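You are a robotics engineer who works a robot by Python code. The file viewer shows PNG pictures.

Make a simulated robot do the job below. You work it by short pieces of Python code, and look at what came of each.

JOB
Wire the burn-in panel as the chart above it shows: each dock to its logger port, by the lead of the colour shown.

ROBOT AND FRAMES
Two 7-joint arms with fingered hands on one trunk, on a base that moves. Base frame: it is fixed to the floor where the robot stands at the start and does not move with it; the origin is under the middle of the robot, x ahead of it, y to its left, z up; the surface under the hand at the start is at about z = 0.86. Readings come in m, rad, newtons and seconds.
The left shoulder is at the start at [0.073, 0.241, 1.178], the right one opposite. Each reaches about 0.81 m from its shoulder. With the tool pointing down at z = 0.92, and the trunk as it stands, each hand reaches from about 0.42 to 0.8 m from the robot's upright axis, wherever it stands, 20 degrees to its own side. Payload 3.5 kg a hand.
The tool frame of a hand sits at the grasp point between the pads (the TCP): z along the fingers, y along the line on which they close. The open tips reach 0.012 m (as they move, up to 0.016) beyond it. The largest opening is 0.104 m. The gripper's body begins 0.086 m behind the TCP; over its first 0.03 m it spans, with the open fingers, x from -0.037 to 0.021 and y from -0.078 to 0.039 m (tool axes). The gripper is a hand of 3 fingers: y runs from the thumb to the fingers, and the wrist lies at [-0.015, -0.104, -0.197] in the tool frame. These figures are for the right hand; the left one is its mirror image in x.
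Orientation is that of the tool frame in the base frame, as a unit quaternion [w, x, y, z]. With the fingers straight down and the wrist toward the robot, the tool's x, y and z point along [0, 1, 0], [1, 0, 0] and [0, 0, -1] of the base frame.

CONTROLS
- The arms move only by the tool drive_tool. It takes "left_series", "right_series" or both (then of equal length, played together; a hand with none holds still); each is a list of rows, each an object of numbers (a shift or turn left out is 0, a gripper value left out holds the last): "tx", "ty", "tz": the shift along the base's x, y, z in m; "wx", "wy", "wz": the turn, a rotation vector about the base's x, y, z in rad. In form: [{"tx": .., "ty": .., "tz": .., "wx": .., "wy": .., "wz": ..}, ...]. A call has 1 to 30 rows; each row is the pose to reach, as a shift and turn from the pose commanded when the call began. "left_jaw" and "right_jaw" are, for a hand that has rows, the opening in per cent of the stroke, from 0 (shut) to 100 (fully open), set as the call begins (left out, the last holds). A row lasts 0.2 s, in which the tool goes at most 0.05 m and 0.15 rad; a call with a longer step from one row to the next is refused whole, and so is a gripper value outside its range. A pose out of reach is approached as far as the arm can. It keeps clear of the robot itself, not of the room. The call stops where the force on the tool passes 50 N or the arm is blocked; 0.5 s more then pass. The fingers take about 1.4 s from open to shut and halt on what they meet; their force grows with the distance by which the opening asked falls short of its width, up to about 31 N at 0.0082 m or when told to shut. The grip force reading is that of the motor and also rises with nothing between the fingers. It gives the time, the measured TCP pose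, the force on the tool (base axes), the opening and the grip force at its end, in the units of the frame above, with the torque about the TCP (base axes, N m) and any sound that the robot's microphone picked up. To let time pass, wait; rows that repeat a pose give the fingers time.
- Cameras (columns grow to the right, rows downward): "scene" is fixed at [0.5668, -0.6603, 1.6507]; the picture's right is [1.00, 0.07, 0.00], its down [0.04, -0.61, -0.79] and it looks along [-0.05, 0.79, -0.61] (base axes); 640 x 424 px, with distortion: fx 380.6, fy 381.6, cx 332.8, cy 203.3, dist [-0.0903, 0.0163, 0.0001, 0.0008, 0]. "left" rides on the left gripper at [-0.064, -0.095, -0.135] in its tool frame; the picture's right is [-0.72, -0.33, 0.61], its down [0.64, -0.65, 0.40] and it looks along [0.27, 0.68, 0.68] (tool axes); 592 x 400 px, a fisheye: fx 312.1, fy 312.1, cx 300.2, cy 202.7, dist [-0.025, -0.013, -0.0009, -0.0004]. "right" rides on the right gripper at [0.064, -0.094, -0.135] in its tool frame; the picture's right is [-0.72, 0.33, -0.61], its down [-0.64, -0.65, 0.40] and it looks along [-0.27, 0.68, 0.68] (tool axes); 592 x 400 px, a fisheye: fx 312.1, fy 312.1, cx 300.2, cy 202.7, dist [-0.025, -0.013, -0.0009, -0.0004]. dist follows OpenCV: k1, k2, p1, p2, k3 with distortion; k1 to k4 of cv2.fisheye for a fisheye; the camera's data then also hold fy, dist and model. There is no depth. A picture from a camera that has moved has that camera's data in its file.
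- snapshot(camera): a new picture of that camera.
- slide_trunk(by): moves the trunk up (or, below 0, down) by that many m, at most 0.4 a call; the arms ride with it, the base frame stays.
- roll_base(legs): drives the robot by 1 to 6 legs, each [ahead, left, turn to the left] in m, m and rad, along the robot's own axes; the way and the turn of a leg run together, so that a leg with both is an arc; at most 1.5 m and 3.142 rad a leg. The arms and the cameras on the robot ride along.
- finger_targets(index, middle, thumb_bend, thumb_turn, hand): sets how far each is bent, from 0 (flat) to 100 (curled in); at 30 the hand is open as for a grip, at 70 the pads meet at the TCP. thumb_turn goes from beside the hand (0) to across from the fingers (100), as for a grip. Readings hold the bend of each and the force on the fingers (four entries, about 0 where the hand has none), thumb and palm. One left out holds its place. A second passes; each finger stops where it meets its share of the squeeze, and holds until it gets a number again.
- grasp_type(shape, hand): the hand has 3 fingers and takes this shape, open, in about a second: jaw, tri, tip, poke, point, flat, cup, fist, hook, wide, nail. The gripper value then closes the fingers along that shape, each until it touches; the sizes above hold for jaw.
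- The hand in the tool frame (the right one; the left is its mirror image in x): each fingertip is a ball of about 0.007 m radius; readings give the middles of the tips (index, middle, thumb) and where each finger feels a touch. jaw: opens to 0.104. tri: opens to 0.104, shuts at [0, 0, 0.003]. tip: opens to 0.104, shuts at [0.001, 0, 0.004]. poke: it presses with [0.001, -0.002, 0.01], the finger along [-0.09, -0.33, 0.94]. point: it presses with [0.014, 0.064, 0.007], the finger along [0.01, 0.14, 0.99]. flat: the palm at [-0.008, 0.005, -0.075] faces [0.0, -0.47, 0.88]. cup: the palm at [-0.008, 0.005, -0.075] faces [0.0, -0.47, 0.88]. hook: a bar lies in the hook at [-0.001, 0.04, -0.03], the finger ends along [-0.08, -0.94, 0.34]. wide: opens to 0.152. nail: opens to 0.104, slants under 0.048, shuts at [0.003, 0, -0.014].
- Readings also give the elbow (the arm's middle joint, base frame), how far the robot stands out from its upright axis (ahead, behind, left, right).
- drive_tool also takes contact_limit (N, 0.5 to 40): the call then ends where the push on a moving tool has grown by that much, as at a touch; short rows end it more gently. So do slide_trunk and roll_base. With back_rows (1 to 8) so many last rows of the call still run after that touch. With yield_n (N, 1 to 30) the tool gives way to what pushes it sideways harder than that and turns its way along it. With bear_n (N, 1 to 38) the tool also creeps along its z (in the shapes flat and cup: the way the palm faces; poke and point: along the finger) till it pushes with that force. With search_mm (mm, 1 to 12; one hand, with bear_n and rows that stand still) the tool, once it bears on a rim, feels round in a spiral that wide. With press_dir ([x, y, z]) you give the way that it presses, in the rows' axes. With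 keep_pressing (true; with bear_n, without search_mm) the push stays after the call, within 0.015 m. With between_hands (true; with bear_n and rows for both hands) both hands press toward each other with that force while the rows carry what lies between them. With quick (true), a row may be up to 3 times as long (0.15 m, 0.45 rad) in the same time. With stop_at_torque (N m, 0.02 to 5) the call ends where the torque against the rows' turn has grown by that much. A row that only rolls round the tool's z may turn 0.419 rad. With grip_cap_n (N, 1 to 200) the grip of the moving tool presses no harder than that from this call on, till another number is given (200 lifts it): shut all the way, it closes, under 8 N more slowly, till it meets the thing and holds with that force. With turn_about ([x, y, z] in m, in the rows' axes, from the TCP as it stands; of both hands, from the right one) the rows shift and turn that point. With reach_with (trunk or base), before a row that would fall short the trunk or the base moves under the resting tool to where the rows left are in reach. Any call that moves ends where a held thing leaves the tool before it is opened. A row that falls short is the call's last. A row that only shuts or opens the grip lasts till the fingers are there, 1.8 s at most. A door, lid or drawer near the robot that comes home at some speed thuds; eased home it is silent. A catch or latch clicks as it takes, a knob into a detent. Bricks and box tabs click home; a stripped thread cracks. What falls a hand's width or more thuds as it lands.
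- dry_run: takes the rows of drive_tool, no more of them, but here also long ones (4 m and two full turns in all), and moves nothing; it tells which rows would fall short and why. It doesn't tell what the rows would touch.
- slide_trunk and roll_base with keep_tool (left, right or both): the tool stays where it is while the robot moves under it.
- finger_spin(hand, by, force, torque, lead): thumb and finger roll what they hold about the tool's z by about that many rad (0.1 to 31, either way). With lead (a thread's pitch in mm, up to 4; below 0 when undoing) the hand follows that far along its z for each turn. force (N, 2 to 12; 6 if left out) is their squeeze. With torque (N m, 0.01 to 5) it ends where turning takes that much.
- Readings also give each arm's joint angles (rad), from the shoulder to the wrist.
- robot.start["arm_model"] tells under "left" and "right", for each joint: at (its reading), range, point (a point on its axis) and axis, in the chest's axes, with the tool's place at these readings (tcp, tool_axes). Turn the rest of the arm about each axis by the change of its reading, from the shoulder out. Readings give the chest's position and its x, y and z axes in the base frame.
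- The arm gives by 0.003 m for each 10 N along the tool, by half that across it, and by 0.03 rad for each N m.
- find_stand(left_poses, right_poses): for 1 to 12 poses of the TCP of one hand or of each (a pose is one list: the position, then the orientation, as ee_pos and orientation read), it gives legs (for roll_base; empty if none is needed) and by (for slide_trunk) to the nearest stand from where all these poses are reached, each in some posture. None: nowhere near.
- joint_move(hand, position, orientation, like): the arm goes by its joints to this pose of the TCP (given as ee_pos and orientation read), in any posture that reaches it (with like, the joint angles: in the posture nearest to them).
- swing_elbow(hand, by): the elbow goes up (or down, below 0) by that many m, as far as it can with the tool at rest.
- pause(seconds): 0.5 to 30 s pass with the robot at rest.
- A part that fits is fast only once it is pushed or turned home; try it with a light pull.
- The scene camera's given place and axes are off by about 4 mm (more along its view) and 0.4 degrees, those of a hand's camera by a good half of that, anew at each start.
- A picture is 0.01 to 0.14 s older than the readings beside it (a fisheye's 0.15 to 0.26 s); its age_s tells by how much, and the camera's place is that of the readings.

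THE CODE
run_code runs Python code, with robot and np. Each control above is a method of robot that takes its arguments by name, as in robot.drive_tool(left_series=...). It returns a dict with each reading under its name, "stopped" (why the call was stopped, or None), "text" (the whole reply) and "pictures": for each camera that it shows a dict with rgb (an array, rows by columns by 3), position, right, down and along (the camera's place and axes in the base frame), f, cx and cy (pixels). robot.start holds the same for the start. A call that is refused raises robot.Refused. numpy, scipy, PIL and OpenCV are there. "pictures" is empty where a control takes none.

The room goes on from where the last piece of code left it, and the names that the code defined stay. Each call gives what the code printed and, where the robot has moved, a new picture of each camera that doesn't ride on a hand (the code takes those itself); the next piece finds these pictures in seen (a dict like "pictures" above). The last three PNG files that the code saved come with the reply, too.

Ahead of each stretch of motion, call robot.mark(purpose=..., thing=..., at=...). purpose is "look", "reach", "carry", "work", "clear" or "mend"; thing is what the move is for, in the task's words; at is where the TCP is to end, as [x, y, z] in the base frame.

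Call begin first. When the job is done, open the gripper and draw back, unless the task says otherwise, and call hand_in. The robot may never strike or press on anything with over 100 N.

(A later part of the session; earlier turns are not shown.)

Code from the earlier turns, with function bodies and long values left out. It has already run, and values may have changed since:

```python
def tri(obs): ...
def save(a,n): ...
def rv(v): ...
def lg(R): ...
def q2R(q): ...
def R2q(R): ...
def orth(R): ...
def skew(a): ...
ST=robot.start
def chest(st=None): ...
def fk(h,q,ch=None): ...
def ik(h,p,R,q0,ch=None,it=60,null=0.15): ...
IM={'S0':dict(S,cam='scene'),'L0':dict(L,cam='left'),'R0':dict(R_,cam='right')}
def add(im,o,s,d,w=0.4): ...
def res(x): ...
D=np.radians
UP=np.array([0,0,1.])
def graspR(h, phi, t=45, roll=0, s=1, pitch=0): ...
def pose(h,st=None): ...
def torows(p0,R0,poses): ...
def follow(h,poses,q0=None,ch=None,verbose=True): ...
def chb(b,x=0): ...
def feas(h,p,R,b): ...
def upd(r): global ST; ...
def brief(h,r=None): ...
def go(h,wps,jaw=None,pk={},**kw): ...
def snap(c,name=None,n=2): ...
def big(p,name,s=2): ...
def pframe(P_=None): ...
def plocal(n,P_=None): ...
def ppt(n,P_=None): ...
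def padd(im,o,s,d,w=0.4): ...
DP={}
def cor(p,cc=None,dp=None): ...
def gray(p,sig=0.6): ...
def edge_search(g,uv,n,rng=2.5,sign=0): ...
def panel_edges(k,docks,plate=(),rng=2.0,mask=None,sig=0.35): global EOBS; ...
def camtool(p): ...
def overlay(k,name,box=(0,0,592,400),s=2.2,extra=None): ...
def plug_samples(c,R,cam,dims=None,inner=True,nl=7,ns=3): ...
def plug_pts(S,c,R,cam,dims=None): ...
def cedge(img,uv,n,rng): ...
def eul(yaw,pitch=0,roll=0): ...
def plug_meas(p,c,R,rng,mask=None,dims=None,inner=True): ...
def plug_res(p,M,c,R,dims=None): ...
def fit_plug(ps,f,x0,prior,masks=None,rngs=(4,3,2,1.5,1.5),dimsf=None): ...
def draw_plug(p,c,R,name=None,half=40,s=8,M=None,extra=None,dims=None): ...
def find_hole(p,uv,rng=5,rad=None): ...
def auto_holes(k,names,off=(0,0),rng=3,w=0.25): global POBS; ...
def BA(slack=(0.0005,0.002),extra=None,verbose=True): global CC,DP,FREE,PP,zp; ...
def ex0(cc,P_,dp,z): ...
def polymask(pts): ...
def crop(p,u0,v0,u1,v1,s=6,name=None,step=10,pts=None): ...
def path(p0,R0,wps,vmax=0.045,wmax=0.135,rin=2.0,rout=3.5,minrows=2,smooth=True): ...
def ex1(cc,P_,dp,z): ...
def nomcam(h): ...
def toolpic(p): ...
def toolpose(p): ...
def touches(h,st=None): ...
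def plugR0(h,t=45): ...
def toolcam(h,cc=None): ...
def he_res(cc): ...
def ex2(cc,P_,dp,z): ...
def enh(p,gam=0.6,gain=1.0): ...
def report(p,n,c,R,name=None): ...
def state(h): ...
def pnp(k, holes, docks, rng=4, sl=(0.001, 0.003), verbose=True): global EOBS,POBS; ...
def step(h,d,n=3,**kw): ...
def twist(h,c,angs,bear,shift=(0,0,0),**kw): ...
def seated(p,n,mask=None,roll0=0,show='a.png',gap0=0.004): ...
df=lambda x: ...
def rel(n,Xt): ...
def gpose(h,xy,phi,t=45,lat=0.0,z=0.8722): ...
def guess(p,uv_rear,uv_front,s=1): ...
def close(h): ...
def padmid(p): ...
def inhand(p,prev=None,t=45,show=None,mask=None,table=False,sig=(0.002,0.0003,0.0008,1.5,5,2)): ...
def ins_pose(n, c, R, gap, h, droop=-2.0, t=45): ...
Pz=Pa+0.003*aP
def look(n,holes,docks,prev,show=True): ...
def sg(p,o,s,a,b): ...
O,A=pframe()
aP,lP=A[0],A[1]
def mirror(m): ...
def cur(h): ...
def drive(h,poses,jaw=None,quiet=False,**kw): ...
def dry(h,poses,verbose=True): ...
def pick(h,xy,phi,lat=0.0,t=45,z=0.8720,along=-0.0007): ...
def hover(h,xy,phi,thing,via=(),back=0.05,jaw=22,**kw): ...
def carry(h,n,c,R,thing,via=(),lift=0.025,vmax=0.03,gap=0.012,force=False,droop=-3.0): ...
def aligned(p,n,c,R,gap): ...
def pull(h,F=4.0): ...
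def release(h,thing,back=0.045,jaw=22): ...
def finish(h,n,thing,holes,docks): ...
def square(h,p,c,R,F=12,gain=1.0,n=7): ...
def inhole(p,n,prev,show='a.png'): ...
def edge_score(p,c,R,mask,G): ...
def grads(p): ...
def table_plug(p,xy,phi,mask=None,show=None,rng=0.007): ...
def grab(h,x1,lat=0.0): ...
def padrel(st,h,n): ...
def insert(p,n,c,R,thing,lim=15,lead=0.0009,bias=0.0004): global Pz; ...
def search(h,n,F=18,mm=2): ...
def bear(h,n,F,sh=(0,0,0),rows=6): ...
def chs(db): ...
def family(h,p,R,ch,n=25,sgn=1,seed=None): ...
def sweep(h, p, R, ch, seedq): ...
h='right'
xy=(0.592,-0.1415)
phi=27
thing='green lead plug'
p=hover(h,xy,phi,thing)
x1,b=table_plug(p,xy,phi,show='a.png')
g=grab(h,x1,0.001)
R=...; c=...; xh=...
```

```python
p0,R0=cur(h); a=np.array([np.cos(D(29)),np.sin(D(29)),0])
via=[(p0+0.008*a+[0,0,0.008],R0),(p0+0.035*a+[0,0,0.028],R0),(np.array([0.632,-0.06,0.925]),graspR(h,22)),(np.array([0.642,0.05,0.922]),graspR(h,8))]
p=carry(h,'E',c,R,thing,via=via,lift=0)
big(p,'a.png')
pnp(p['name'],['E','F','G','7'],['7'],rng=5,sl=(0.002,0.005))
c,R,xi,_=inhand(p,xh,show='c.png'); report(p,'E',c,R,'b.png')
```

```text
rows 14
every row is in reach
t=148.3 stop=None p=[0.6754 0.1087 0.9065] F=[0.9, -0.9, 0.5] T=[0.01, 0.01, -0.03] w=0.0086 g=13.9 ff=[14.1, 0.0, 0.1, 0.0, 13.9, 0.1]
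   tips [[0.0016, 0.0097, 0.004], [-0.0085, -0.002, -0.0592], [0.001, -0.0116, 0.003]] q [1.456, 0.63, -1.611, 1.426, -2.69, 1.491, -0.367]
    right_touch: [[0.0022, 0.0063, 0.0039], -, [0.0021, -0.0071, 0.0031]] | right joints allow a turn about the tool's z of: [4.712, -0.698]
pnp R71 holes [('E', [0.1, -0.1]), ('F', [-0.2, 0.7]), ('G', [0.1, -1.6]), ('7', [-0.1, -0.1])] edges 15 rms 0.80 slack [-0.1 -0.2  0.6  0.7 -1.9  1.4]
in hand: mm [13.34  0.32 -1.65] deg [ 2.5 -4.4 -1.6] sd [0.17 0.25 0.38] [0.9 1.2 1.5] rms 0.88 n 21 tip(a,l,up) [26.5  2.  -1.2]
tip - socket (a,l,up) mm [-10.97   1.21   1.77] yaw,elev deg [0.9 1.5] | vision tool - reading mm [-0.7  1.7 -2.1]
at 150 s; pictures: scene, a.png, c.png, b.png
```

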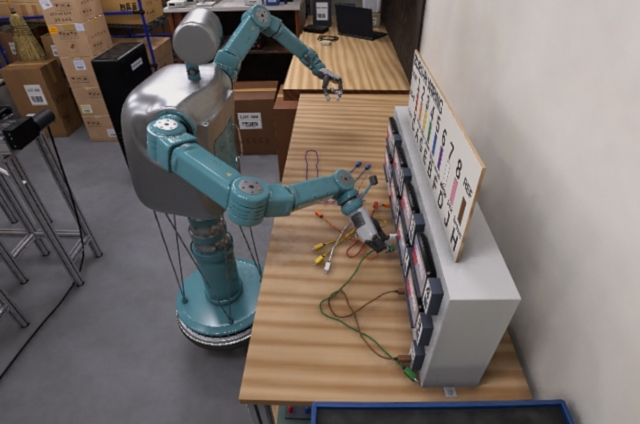

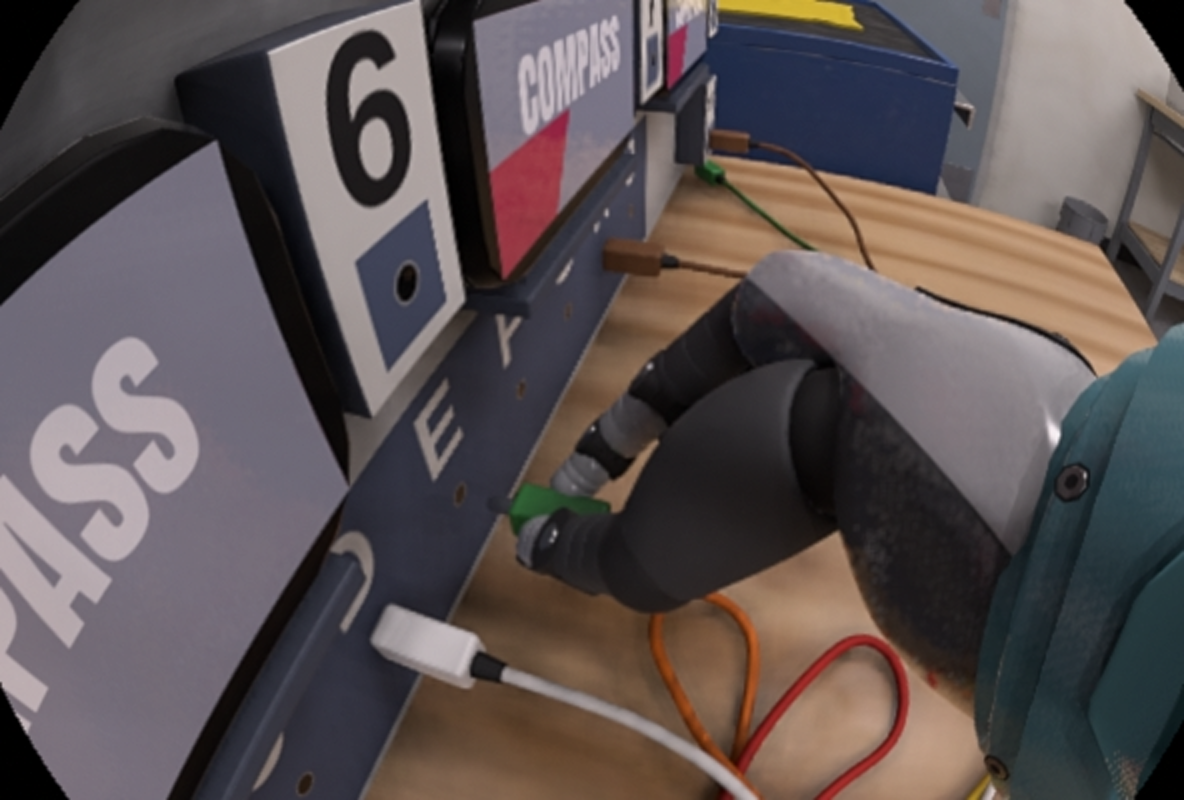

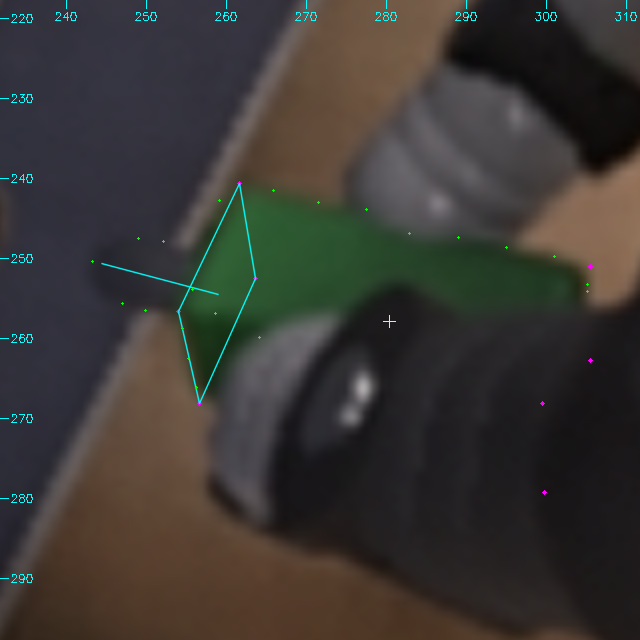

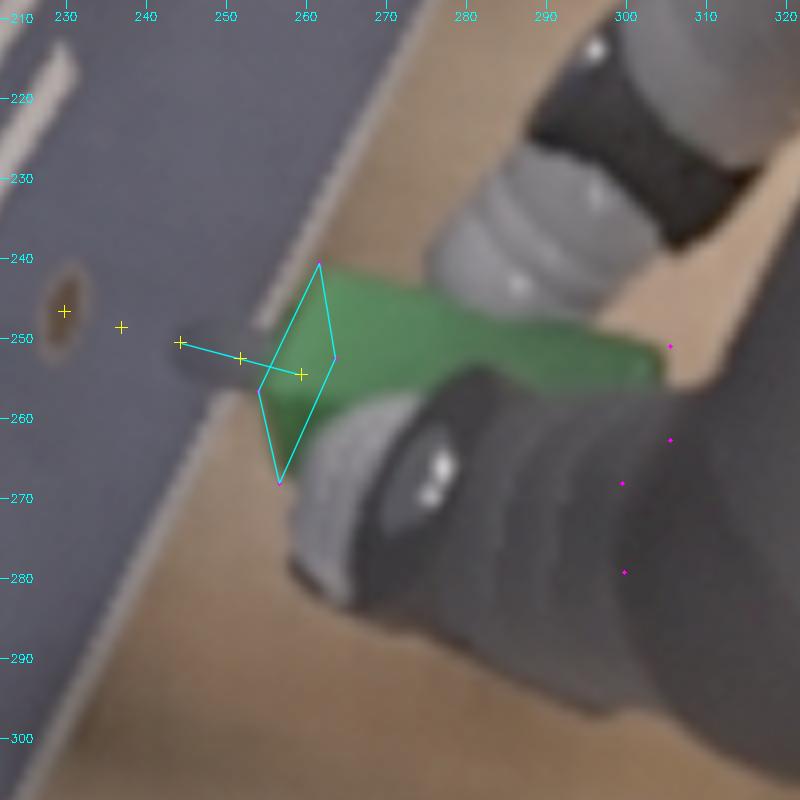

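```python
pnp(p['name'],['E','F','6','C'],['6'],rng=4,sl=(0.002,0.005))
c,R,xi,_=inhand(p,xh,show='c.png'); report(p,'E',c,R,'b.png')
s=snap('scene'); crop(s,310,270,440,400,8,'a.png')
print(padrel(ST,h,'E'))
```

```text
pnp R71 holes [('G', [0.1, -1.6]), ('7', [-0.1, 0.1]), ('E', [0.1, -0.3]), ('F', [-0.2, 0.6]), ('6', [-0.4, -0.7])] edges 19 rms 0.76 slack [ 0.3 -0.7 -0.1 -1.5 -3.   0.4]
in hand: mm [13.34  0.32 -1.65] deg [ 2.5 -4.4 -1.6] sd [0.17 0.25 0.38] [0.9 1.2 1.5] rms 0.88 n 21 tip(a,l,up) [26.5  2.  -1.2]
tip - socket (a,l,up) mm [-11.33   1.7    2.31] yaw,elev deg [1.  1.4] | vision tool - reading mm [-1.   2.2 -1.6]
(array([-33.3,  -1.2,   5. ]), array([ 0.8, -1. ,  0.5]))
at 153 s; pictures: c.png, b.png, a.png
```

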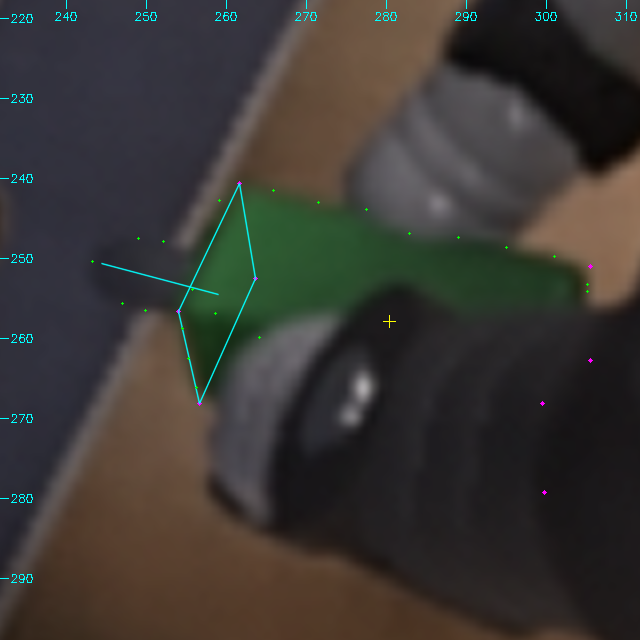

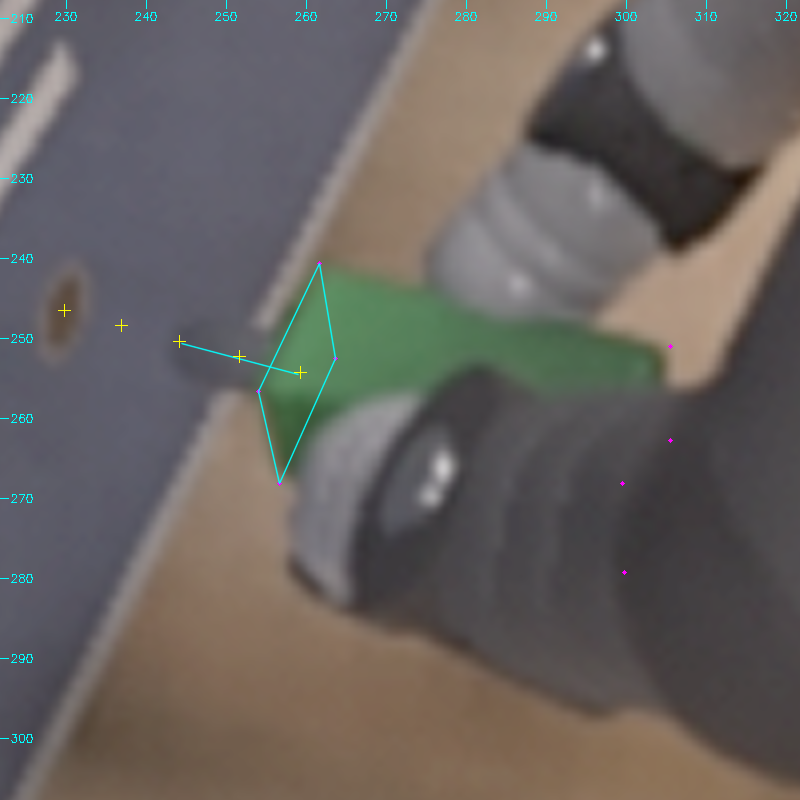

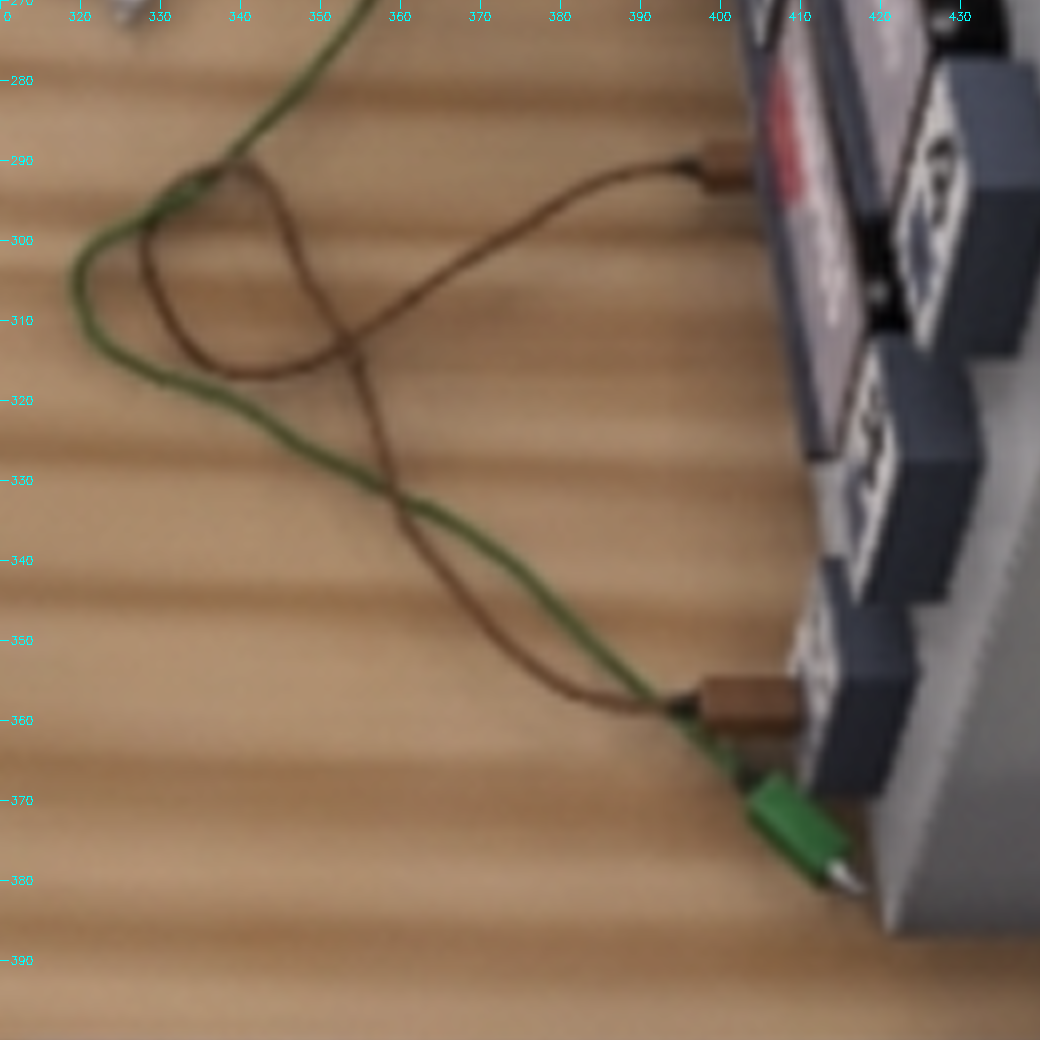

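```python
for k,q in IM.items():
    if k in DP and q['cam']=='right':
        tp,tR=toolpose(cor(q)); p0,R0=pose('right',q['st'])
        print(k,q['st']['t'],p0.round(3),np.round(A@(tp-p0)*1e3,1),np.round(np.degrees(A@lg(tR@R0.T)),2),np.round(A@np.array(q['st']['right_contact_force']),0))
p=snap(h,n=4)
pnp(p['name'],['E','F','6','7'],['6','7'],rng=4,sl=(0.002,0.005))
c,R,xi,_=inhand(p,xh,show='c.png'); report(p,'E',c,R,'b.png')
```

```text
R0 0.0 [ 0.562 -0.073  1.344] [ 1.  -1.   0.3] [-0.01 -0.05 -0.05] [ 0.  0. -1.]
R45 71.8 [0.614 0.089 0.914] [-0.6  0.6 -0.2] [0.05 0.07 0.04] [-0. -1.  0.]
R46 78.3 [ 0.499 -0.035  0.873] [-0.2 -0.2 -0.4] [ 0.05 -0.12  0.06] [1. 1. 3.]
R48 81.2 [ 0.463 -0.16   0.873] [ 1.  -0.5  0.2] [ 0.01 -0.04 -0.12] [-0.  2.  4.]
R50 83.2 [0.594 0.01  0.907] [-3.3 -1.8 -1. ] [-0.42  0.37  0.  ] [-1. -0.  0.]
R52 91.4 [ 0.687 -0.041  0.906] [ 0.   1.1 -0.5] [-0.13 -0.22 -0.08] [ 0. -0. -0.]
R53 94.5 [ 0.702 -0.042  0.904] [ 0.2  0.8 -0.6] [-0.04 -0.02  0.05] [-8.  1.  3.]
R54 95.8 [ 0.703 -0.041  0.905] [0.1 1.  0.1] [-0.04 -0.2   0.06] [-15.  -1.   1.]
R55 97.4 [ 0.704 -0.037  0.902] [1.  0.2 1.2] [-0.2   0.03 -0.03] [-10.   1.   0.]
R56 101.6 [ 0.67  -0.038  0.933] [ 0.3  0.4 -1.9] [ 0.1  -0.14  0.19] [ 0.  0. -0.]
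R58 104.7 [0.529 0.05  0.907] [-0.3 -1.   1.5] [ 0.16 -0.04 -0.09] [-1. -1.  0.]
R60 112.8 [ 0.67  -0.225  0.904] [-0.1  0.7  0.1] [-0.23 -0.08 -0.05] [-1.  0.  0.]
R61 116.0 [ 0.688 -0.225  0.905] [-1.1  0.9 -0.1] [-0.12 -0.07 -0.04] [-6. -1.  1.]
R62 132.5 [ 0.687 -0.224  0.907] [ 0.6  0.5 -0.4] [ 0.05 -0.1  -0.11] [-2.  0. -4.]
R63 137.2 [ 0.661 -0.226  0.939] [-1.2  0.3 -1.9] [0.04 0.14 0.1 ] [-0. -0.  0.]
R69 141.0 [ 0.559 -0.16   0.909] [ 1.9  0.3 -0.1] [ 0.27 -0.25 -0.16] [-1.  1. -0.]
R71 148.3 [0.675 0.109 0.906] [-0.9  2.2 -1.6] [ 0.15 -0.14  0.2 ] [ 1. -1.  0.]
pnp R73 holes [('E', [0.1, -0.4]), ('F', [-0.1, 0.3]), ('6', [-0.5, 0.1]), ('7', [-0.1, 0.0])] edges 34 rms 0.66 slack [ 0.4 -0.6 -0.1 -1.7 -3.1  0.8]
in hand: mm [13.86  0.26 -1.56] deg [ 1.9 -5.2 -2.1] sd [0.17 0.25 0.39] [0.9 1.3 1.5] rms 1.04 n 22 tip(a,l,up) [27.1  1.7 -0.7]
tip - socket (a,l,up) mm [-10.79   1.44   2.69] yaw,elev deg [0.3 2.2] | vision tool - reading mm [-1.   2.2 -1.6]
at 153 s; pictures: c.png, b.png
```

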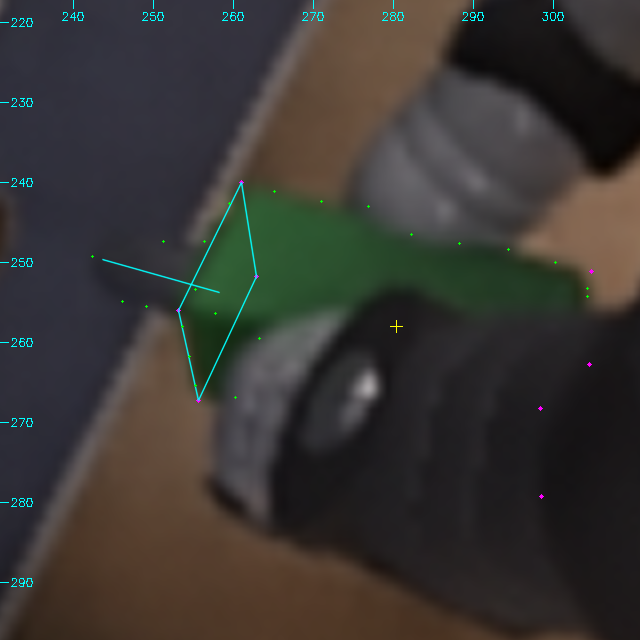

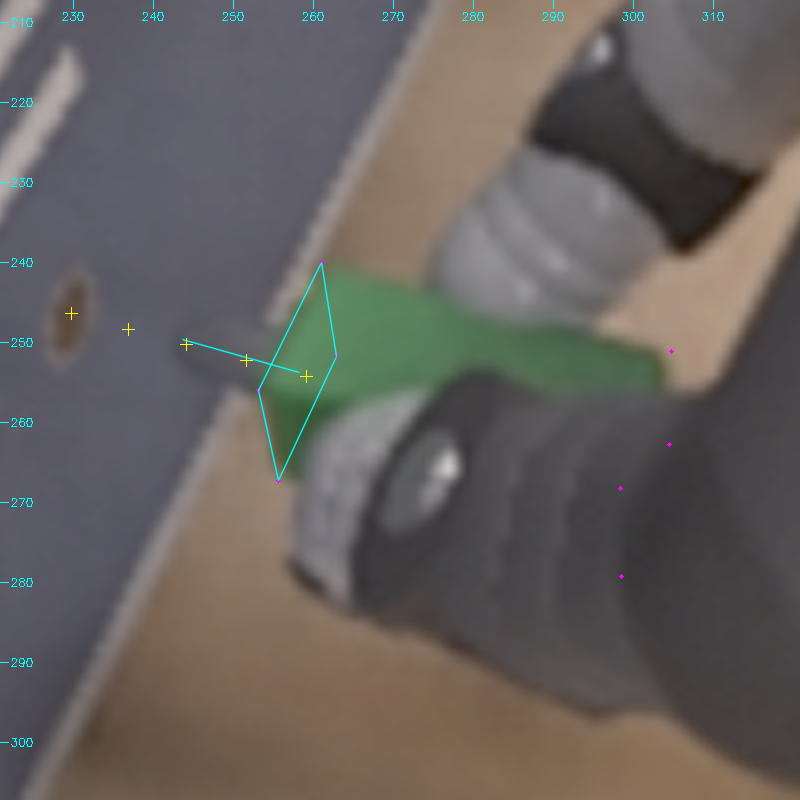

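```python
c,R,xi,_=inhand(IM['R71'],xh)
ok,d=insert(p,'E',c,R,thing,lim=19)
if not ok:
    p=snap(h); pnp(p['name'],['F','6','7'],['6','7'],rng=4,sl=(0.002,0.005)); out=inhole(p,'E',xi)
```

```text
in hand: mm [13.34  0.32 -1.65] deg [ 2.5 -4.4 -1.6] sd [0.17 0.25 0.38] [0.9 1.2 1.5] rms 0.88 n 21 tip(a,l,up) [26.5  2.  -1.2]
t=156.1 stop=stopped in row 14 (right hand): the force on the tool changed by as much as was asked; the commanded pose now lies on the row's line, as far along as the tool got p=[0.6946 0.1102 0.9048] F=[-6.3, 0.3, 4.4] T=[0.02, 0.01, -0.03] w=0.0061 g=30.9 ff=[29.9, 0.1, 0.0, 0.1, 30.9, 0.0]
   tips [[0.0015, 0.0108, 0.0034], [-0.0085, -0.002, -0.0592], [-0.0034, -0.0097, 0.0026]] q [1.466, 0.555, -1.592, 1.269, -2.639, 1.452, -0.426]
    right_touch: [[0.0002, 0.0067, 0.0038], -, [-0.0014, -0.0057, 0.0023]] | right joints allow a turn about the tool's z of: [1.571, -0.698] | stopped in row 14 (right hand): the force on the tool changed by as much as was asked; the commanded pose now lies on the row's line, as far along as the tool got
depth,l,up mm [ 7.9  1.3 -0.1] pad [-16.3  -2.    1.9] [-6.3  0.7  4.4] no snap
pnp R74 holes [('6', [-0.9, 0.4]), ('7', [4.6, 2.1])] edges 32 rms 0.88 slack [-0.4 -0.3  0.8 -1.6 -0.7  1.3]
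in hole: gap 2.5 mm, at mouth [ 0.1 -0. ] yaw,elev [ 2.2 -3.2] in hand [13.6  0.3 -1.5] [ 5.2 -1.2 -2.5] rms 0.97
at 156 s; pictures: scene, a.png
```

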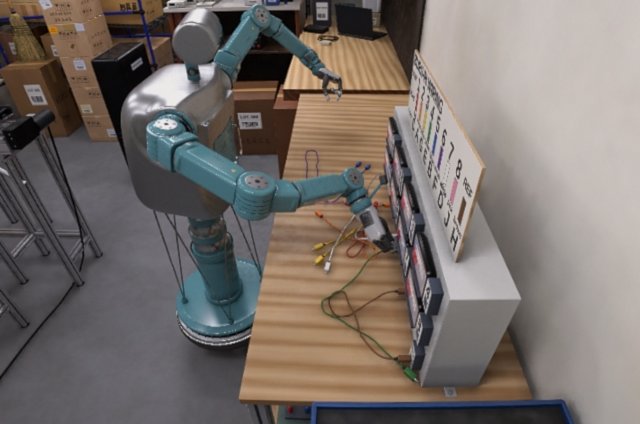

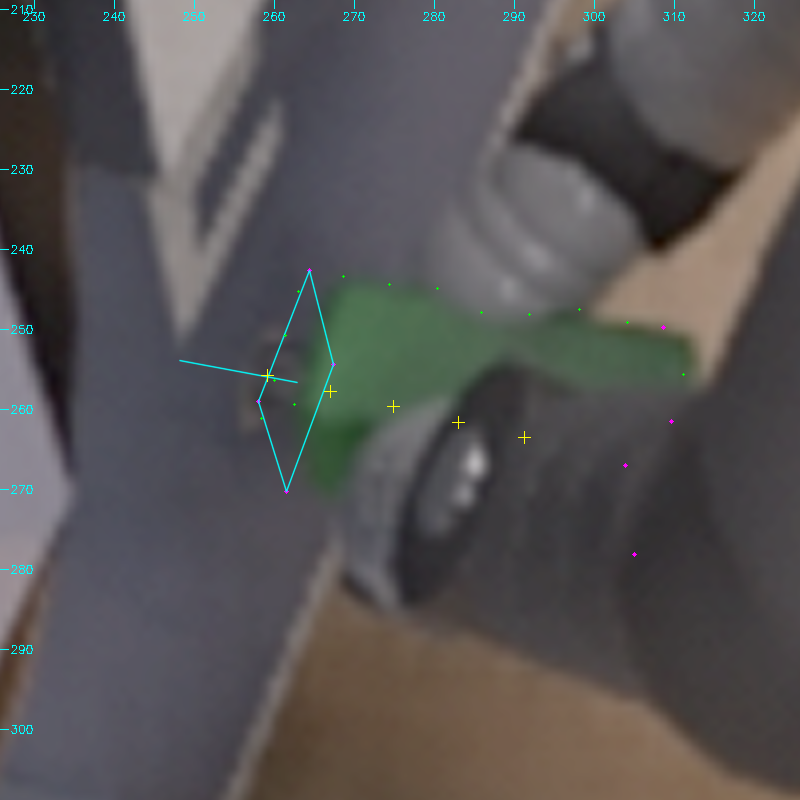

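```python
pnp(p['name'],['6'],['6','7'],rng=4,sl=(0.002,0.005))
xi2=xi.copy(); xi2[0]=0.011
out=inhole(p,'E',xi2)
big(p,'b.png')
```

```text
pnp R74 holes [('7', [4.6, 2.1]), ('6', [-0.9, 0.4])] edges 32 rms 0.89 slack [-0.4 -0.4  0.8 -1.7 -0.7  1.4]
in hole: gap 5.8 mm, at mouth [0.1 0.3] yaw,elev [ 2.8 -1.2] in hand [10.2  0.1 -1.7] [ 6.  -3.1 -2. ] rms 1.04
at 156 s; pictures: a.png, b.png
```

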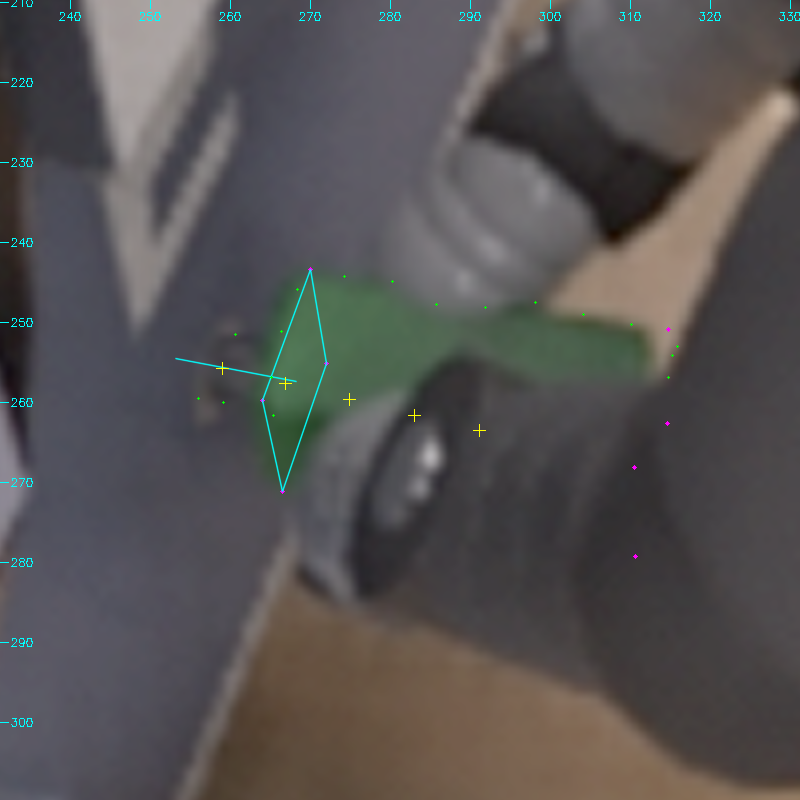

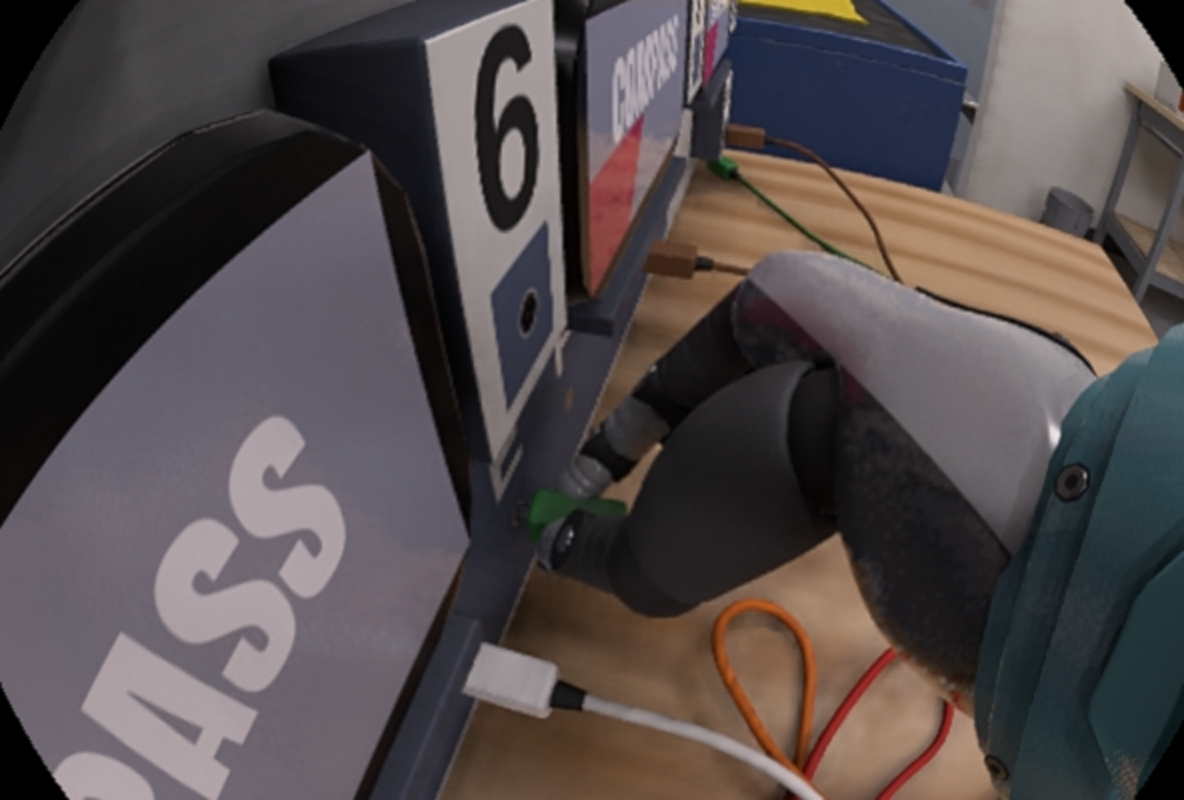

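```python
ok,d=bear(h,'E',19,(0,0.0010,0.0010),rows=6)
if not ok:
    p=snap(h); pnp(p['name'],['6'],['6','7'],rng=4,sl=(0.002,0.005)); out=inhole(p,'E',out[2])
```

```text
t=157.5 stop=None p=[0.6964 0.1109 0.9059] F=[-16.4, -1.7, 1.7] T=[0.04, 0.05, -0.1] w=0.0061 g=31.1 ff=[29.1, 0.0, 0.0, 0.0, 30.8, 0.0]
   tips [[0.0015, 0.0108, 0.0034], [-0.0085, -0.002, -0.0592], [-0.0053, -0.0084, 0.0006]] q [1.47, 0.543, -1.59, 1.244, -2.632, 1.443, -0.442]
    left_mean force: [0.29, 0.18, 0.0] | right_mean force: [-15.43, -1.19, 2.39] | right_touch: [[0.0002, 0.0072, 0.0041], -, [-0.0038, -0.0055, 0.0022]] | right joints allow a turn about the tool's z of: [1.396, -0.698]
depth,l,up mm [9.7 1.9 1. ] pad [-15.7  -1.9   2.7] [-16.5  -0.7   1.7] no snap
pnp R75 holes [('6', [-0.8, -0.2])] edges 32 rms 0.74 slack [-0.7  0.3  0.3 -0.  -0.9  1. ]
in hole: gap 5.3 mm, at mouth [-0.1  0.1] yaw,elev [ 5.1 -2.2] in hand [10.1  0.4 -2.4] [ 8.2 -2.4 -1.9] rms 1.04
at 158 s; pictures: scene, a.png
```

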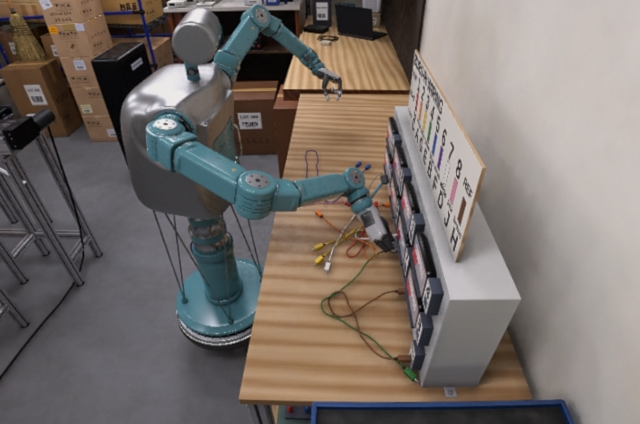

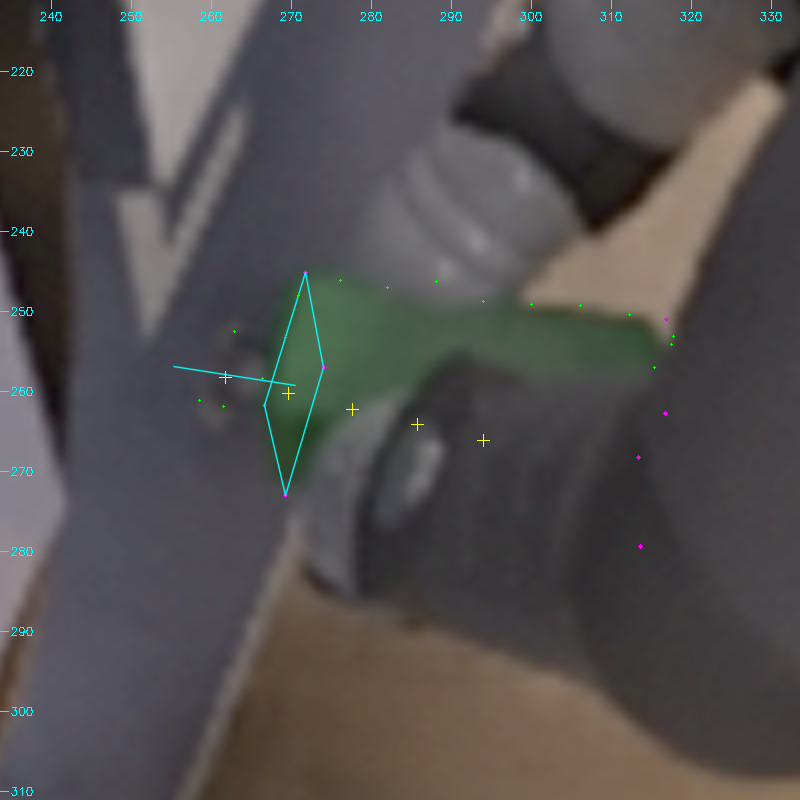

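```python
def jam(h,n,off=np.zeros(3)):
    F=np.array(ST[h+'_contact_force']); T=np.array(ST[h+'_wrist_torque']); r=pose(h)[0]+off-ppt(n)
    M=A@(T+np.cross(r,F)); print('F',np.round(A@F,1),'M at mouth',np.round(M,3)); return M
def bear2(h,n,F,sh=(0,0,0),yaw=0,pit=0,rows=6,nr=3):
    # press along the socket while shifting and turning about its mouth (pit>0: nose up)
    p0,R0=cur(h); d=np.array(sh)@A; m=ppt(n); pa=[]
    for i in range(1,rows+1):
        f=min(i,nr)/nr; Rw=rv((D(yaw)*UP-D(pit)*lP)*f); pa.append((m+Rw@(p0-m)+d*f,Rw@R0))
    r=drive(h,pa,bear_n=F,press_dir=aP.tolist())
    d=(pose(h)[0]-Pz)@A.T; ok='snap' in r['text']; print('depth,l,up mm',np.round(d*1e3,1),'pad',*padrel(ST,h,n),'SNAP' if ok else 'no snap'); jam(h,n); return ok,d
jam(h,'E')
ok,d=bear2(h,'E',19,(0,0.0008,0),yaw=-5)
if not ok:
    p=snap(h); pnp(p['name'],['6'],['6','7'],rng=4,sl=(0.002,0.005)); out=inhole(p,'E',out[2])
```

```text
F [-16.5  -0.7   1.7] M at mouth [ 0.046 -0.022 -0.103]
t=159.1 stop=None p=[0.6981 0.1113 0.9067] F=[-16.9, -4.1, 3.6] T=[0.01, 0.06, -0.12] w=0.0063 g=31.3 ff=[31.0, 0.0, 0.0, 0.0, 30.1, 0.0]
   tips [[0.0015, 0.0108, 0.0034], [-0.0085, -0.002, -0.0592], [-0.0069, -0.0077, 0.0006]] q [1.471, 0.475, -1.581, 1.155, -2.623, 1.503, -0.403]
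    left_mean force: [-0.32, -0.01, -0.15] | right_mean force: [-17.02, -2.73, 3.87] | right_touch: [[0.0001, 0.0082, 0.0037], -, [-0.0071, -0.0042, 0.0016]] | right joints allow a turn about the tool's z of: [1.222, -0.873]
depth,l,up mm [11.4  2.2  1.8] pad [-15.2  -2.1   2.9] [-17.1  -3.1   3.6] no snap
F [-17.1  -3.1   3.6] M at mouth [ 0.032 -0.004 -0.086]
pnp R76 holes [('6', [-4.4, -0.0])] edges 11 rms 1.44 slack [-3.  -0.8 -2.1  1.9  2.1 -0.3]
in hole: gap 2.4 mm, at mouth [-0.   0.5] yaw,elev [ -3.  -13.1] in hand [ 9.2  0.  -2.6] [ 5.2  8.5 -3.7] rms 1.03
at 159 s; pictures: scene, a.png
```

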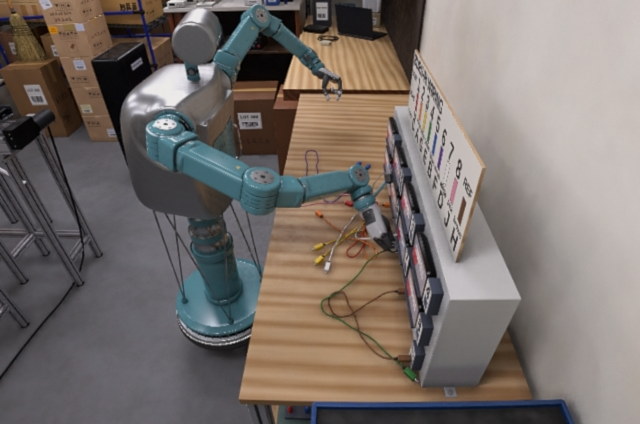

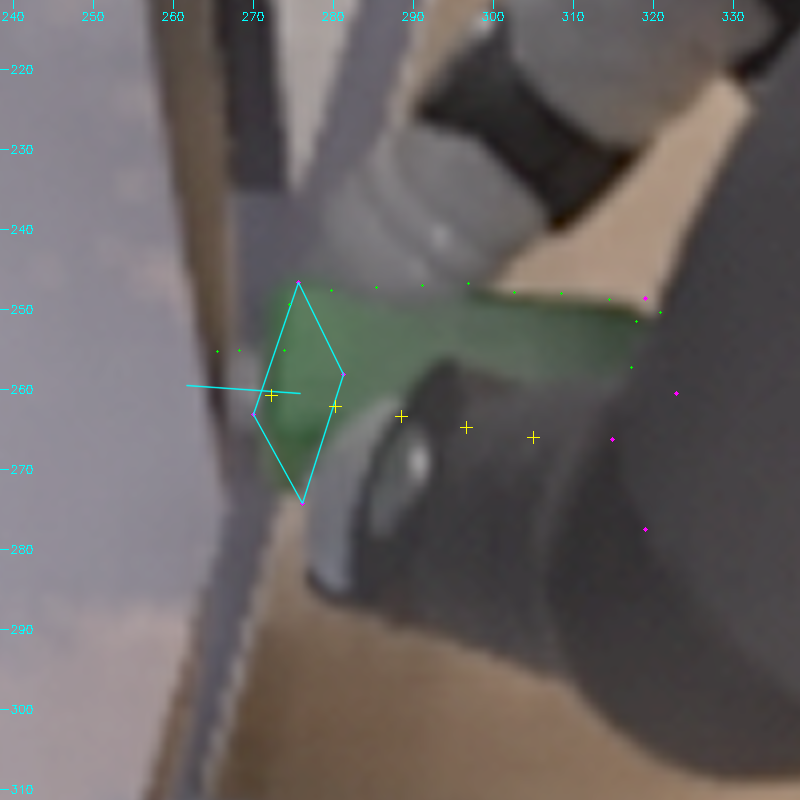

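```python
for k,q in IM.items():
    if q['cam'] in('right','left') and 'st' in q:
        hh=q['cam']; st=q['st']
        if st[hh+'_grip_force']>3:
            p0,R0=pose(hh,st)
            print(k,st['t'],p0.round(3),'g',st[hh+'_grip_force'],'w',st[hh+'_width'],'F',np.round(A@np.array(st[hh+'_contact_force']),0),'T',st[hh+'_wrist_torque'],'idx',np.round(np.array(st[hh+'_fingertips'][0])*1e3,1),'th',np.round(np.array(st[hh+'_fingertips'][2])*1e3,1),'SNAP' if 'snap' in st['text'] else '')
print(ST['text'])
big(p,'b.png')
```

```text
L5 9.8 [ 0.557 -0.049  0.872] g 13.6 w 0.0091 F [-0.  1.  0.] T [0.01, -0.01, 0.0] idx [-0.9  9.3  4.4] th [  0.  -11.7   3.5] 
L6 14.3 [0.671 0.161 0.904] g 13.9 w 0.01 F [-0. -0.  0.] T [0.02, -0.04, 0.02] idx [-3.2  9.4  4.2] th [ -1.8 -13.    1.7] 
L7 17.6 [0.685 0.164 0.904] g 21.5 w 0.0093 F [ 1. -1.  1.] T [-0.04, 0.0, -0.01] idx [-2.5  9.4  4.1] th [ -1.4 -11.9   2.3] 
L8 20.6 [0.688 0.164 0.901] g 30.6 w 0.0074 F [-5.  1.  2.] T [-0.02, -0.04, -0.03] idx [-1.3  9.6  4.9] th [ -1.2 -11.1   2.3] 
L9 22.4 [0.689 0.163 0.904] g 31.2 w 0.0074 F [-13.  -1.   2.] T [-0.01, 0.03, 0.01] idx [-1.3  9.6  4.9] th [ -0.2 -11.    2.5] 
L10 23.9 [0.691 0.165 0.903] g 31.0 w 0.0073 F [-16.   1.   3.] T [-0.04, 0.02, 0.04] idx [-0.8 10.8  4.7] th [  2.5 -10.7   2.3] 
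L23 24.9 [0.69  0.165 0.904] g 31.1 w 0.0072 F [-8.  1.  2.] T [-0.02, 0.0, 0.06] idx [-0.8 10.8  4.7] th [  1.7 -10.5   2.4] 
L24 26.2 [0.69  0.163 0.904] g 30.8 w 0.0071 F [5. 0. 2.] T [0.01, 0.01, 0.02] idx [-1.6  8.7  4.1] th [  0.4 -11.1   2.1] 
L25 29.0 [0.692 0.165 0.904] g 30.6 w 0.0071 F [-16.   1.   4.] T [-0.07, 0.03, 0.1] idx [-1.2  9.3  4. ] th [  4.4 -10.4   0.8] 
L28 35.5 [0.668 0.161 0.9  ] g 7.8 w 0.0046 F [-1.  1.  1.] T [0.01, -0.02, 0.01] idx [-0.8  5.1  4.5] th [  0.7 -11.2   2.7] 
L34 48.8 [0.414 0.084 0.871] g 13.6 w 0.0082 F [-0.  0. -0.] T [-0.02, 0.0, 0.01] idx [-0.5 10.1  3.8] th [ -1.3 -11.7   2.7] 
L35 55.0 [0.662 0.31  0.906] g 13.9 w 0.0099 F [ 0.  0. -0.] T [-0.06, 0.0, -0.01] idx [-0.5 10.1  3.8] th [ -1.3 -11.7   2.7] 
L37 58.9 [0.684 0.312 0.905] g 31.3 w 0.0072 F [-7. -0.  2.] T [0.0, 0.01, 0.02] idx [-0.5 10.1  3.8] th [  0.8 -10.6   2.6] SNAP
L38 60.0 [0.683 0.312 0.903] g 31.1 w 0.0073 F [ 3. -1. -1.] T [0.01, 0.04, -0.02] idx [-1.6 10.   3.9] th [ -2.7 -12.2   2.5] 
R51 88.3 [0.604 0.048 0.871] g 14.2 w 0.0075 F [-0.  0.  1.] T [-0.02, -0.01, -0.02] idx [0.5 8.8 4.5] th [  1.2 -13.2   2.7] 
R52 91.4 [ 0.687 -0.041  0.906] g 14.2 w 0.0075 F [ 0. -0. -0.] T [0.05, 0.06, -0.03] idx [0.5 8.8 4.5] th [  1.2 -13.2   2.7] 
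R53 94.5 [ 0.702 -0.042  0.904] g 31.0 w 0.0068 F [-8.  1.  3.] T [0.02, 0.04, 0.02] idx [1.7 7.5 4.2] th [ -1.  -10.9   2.1] 
R54 95.8 [ 0.703 -0.041  0.905] g 31.2 w 0.0069 F [-15.  -1.   1.] T [0.01, 0.06, -0.02] idx [2.  9.1 3.2] th [ -1.  -10.9   2.1] 
R55 97.4 [ 0.704 -0.037  0.902] g 31.2 w 0.0069 F [-10.   1.   0.] T [-0.04, 0.06, 0.03] idx [1.7 8.  3.9] th [  1.8 -11.    2.8] 
R59 108.8 [0.54  0.076 0.872] g 31.1 w 0.0078 F [-0. -0. -0.] T [-0.04, -0.04, -0.01] idx [ 1.4 11.   3.1] th [  1.1 -10.2   1.7] 
R60 112.8 [ 0.67  -0.225  0.904] g 30.7 w 0.0077 F [-1.  0.  0.] T [-0.01, 0.01, 0.0] idx [ 1.4 11.   3.1] th [  1.1 -10.2   1.7] 
R61 116.0 [ 0.688 -0.225  0.905] g 31.3 w 0.0078 F [-6. -1.  1.] T [-0.01, 0.0, -0.03] idx [ 1.4 11.   3.1] th [-1.5 -9.9  2.1] 
R62 132.5 [ 0.687 -0.224  0.907] g 31.3 w 0.0077 F [-2.  0. -4.] T [-0.03, 0.02, 0.06] idx [0.9 9.6 2.9] th [  2.2 -11.3   2.6] 
R70 145.2 [ 0.589 -0.144  0.871] g 17.8 w 0.0069 F [ 0. -1. -0.] T [-0.03, 0.0, 0.01] idx [ 0.7 11.   3.8] th [  1.  -11.    2.9] 
R71 148.3 [0.675 0.109 0.906] g 13.9 w 0.0086 F [ 1. -1.  0.] T [0.01, 0.01, -0.03] idx [1.6 9.7 4. ] th [  1.  -11.6   3. ] 
R73 148.3 [0.675 0.109 0.906] g 13.9 w 0.0086 F [ 1. -1.  0.] T [0.01, 0.01, -0.03] idx [1.6 9.7 4. ] th [  1.  -11.6   3. ] 
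R74 156.1 [0.695 0.11  0.905] g 30.9 w 0.0061 F [-6.  1.  4.] T [0.02, 0.01, -0.03] idx [ 1.5 10.8  3.4] th [-3.4 -9.7  2.6] 
R75 157.5 [0.696 0.111 0.906] g 31.1 w 0.0061 F [-16.  -1.   2.] T [0.04, 0.05, -0.1] idx [ 1.5 10.8  3.4] th [-5.3 -8.4  0.6] 
R76 159.1 [0.698 0.111 0.907] g 31.3 w 0.0063 F [-17.  -3.   4.] T [0.01, 0.06, -0.12] idx [ 1.5 10.8  3.4] th [-6.9 -7.7  0.6] 
t: 159.1
left_ee_pos: [0.4654, 0.8779, 1.0219]
left_orientation: [0.283, 0.622, 0.683, -0.257]
left_contact_force: [0.7, 0.4, 0.6]
left_mean force: [-0.32, -0.01, -0.15]
left_wrist_torque: [-0.02, 0.01, 0.0]
left_width: 0.0232
left_grip_force: 0.1
left_shape: tip
left_bend: [60.0, 93.0, 61.0, 100.0]
left_finger forces: [0.0, 0.0, 0.0, 0.0, 0.0, 0.1]
left_fingertips: [[-0.0002, 0.0186, 0.0038], [0.0094, -0.0043, -0.0475], [-0.0002, -0.0199, 0.0033]]
left_joint angles: [-0.246, 2.217, -0.501, 1.574, 0.691, 0.829, 2.063]
left_elbow: [0.1568, 0.9115, 1.3263]
right_ee_pos: [0.6981, 0.1113, 0.9067]
right_orientation: [0.006, 0.939, -0.044, 0.342]
right_contact_force: [-16.9, -4.1, 3.6]
right_mean force: [-17.02, -2.73, 3.87]
right_wrist_torque: [0.01, 0.06, -0.12]
right_width: 0.0063
right_grip_force: 31.3
right_shape: tip
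right_bend: [66.0, 100.0, 67.0, 100.0]
right_finger forces: [31.0, 0.0, 0.0, 0.0, 30.1, 0.0]
right_fingertips: [[0.0015, 0.0108, 0.0034], [-0.0085, -0.002, -0.0592], [-0.0069, -0.0077, 0.0006]]
right_touch: [[0.0001, 0.0082, 0.0037], -, [-0.0071, -0.0042, 0.0016]]
right_joint angles: [1.471, 0.475, -1.581, 1.155, -2.623, 1.503, -0.403]
right_elbow: [0.3466, 0.072, 1.1061]
right joints allow a turn about the tool's z of: [1.222, -0.873]
trunk travel left (down, up): [-0.275, 0.479]
robot x, y, heading: [-0.0011, 0.4235, 0.003]
stands out: [0.712, 0.24, 0.644, 0.418]
chest position: [0.0498, 0.4233, 1.1814]
chest axes: [[0.9893, 0.0047, -0.1459], [-0.0047, 1.0, 0.0002], [0.1459, 0.0005, 0.9893]]
at 159 s; pictures: b.png
```

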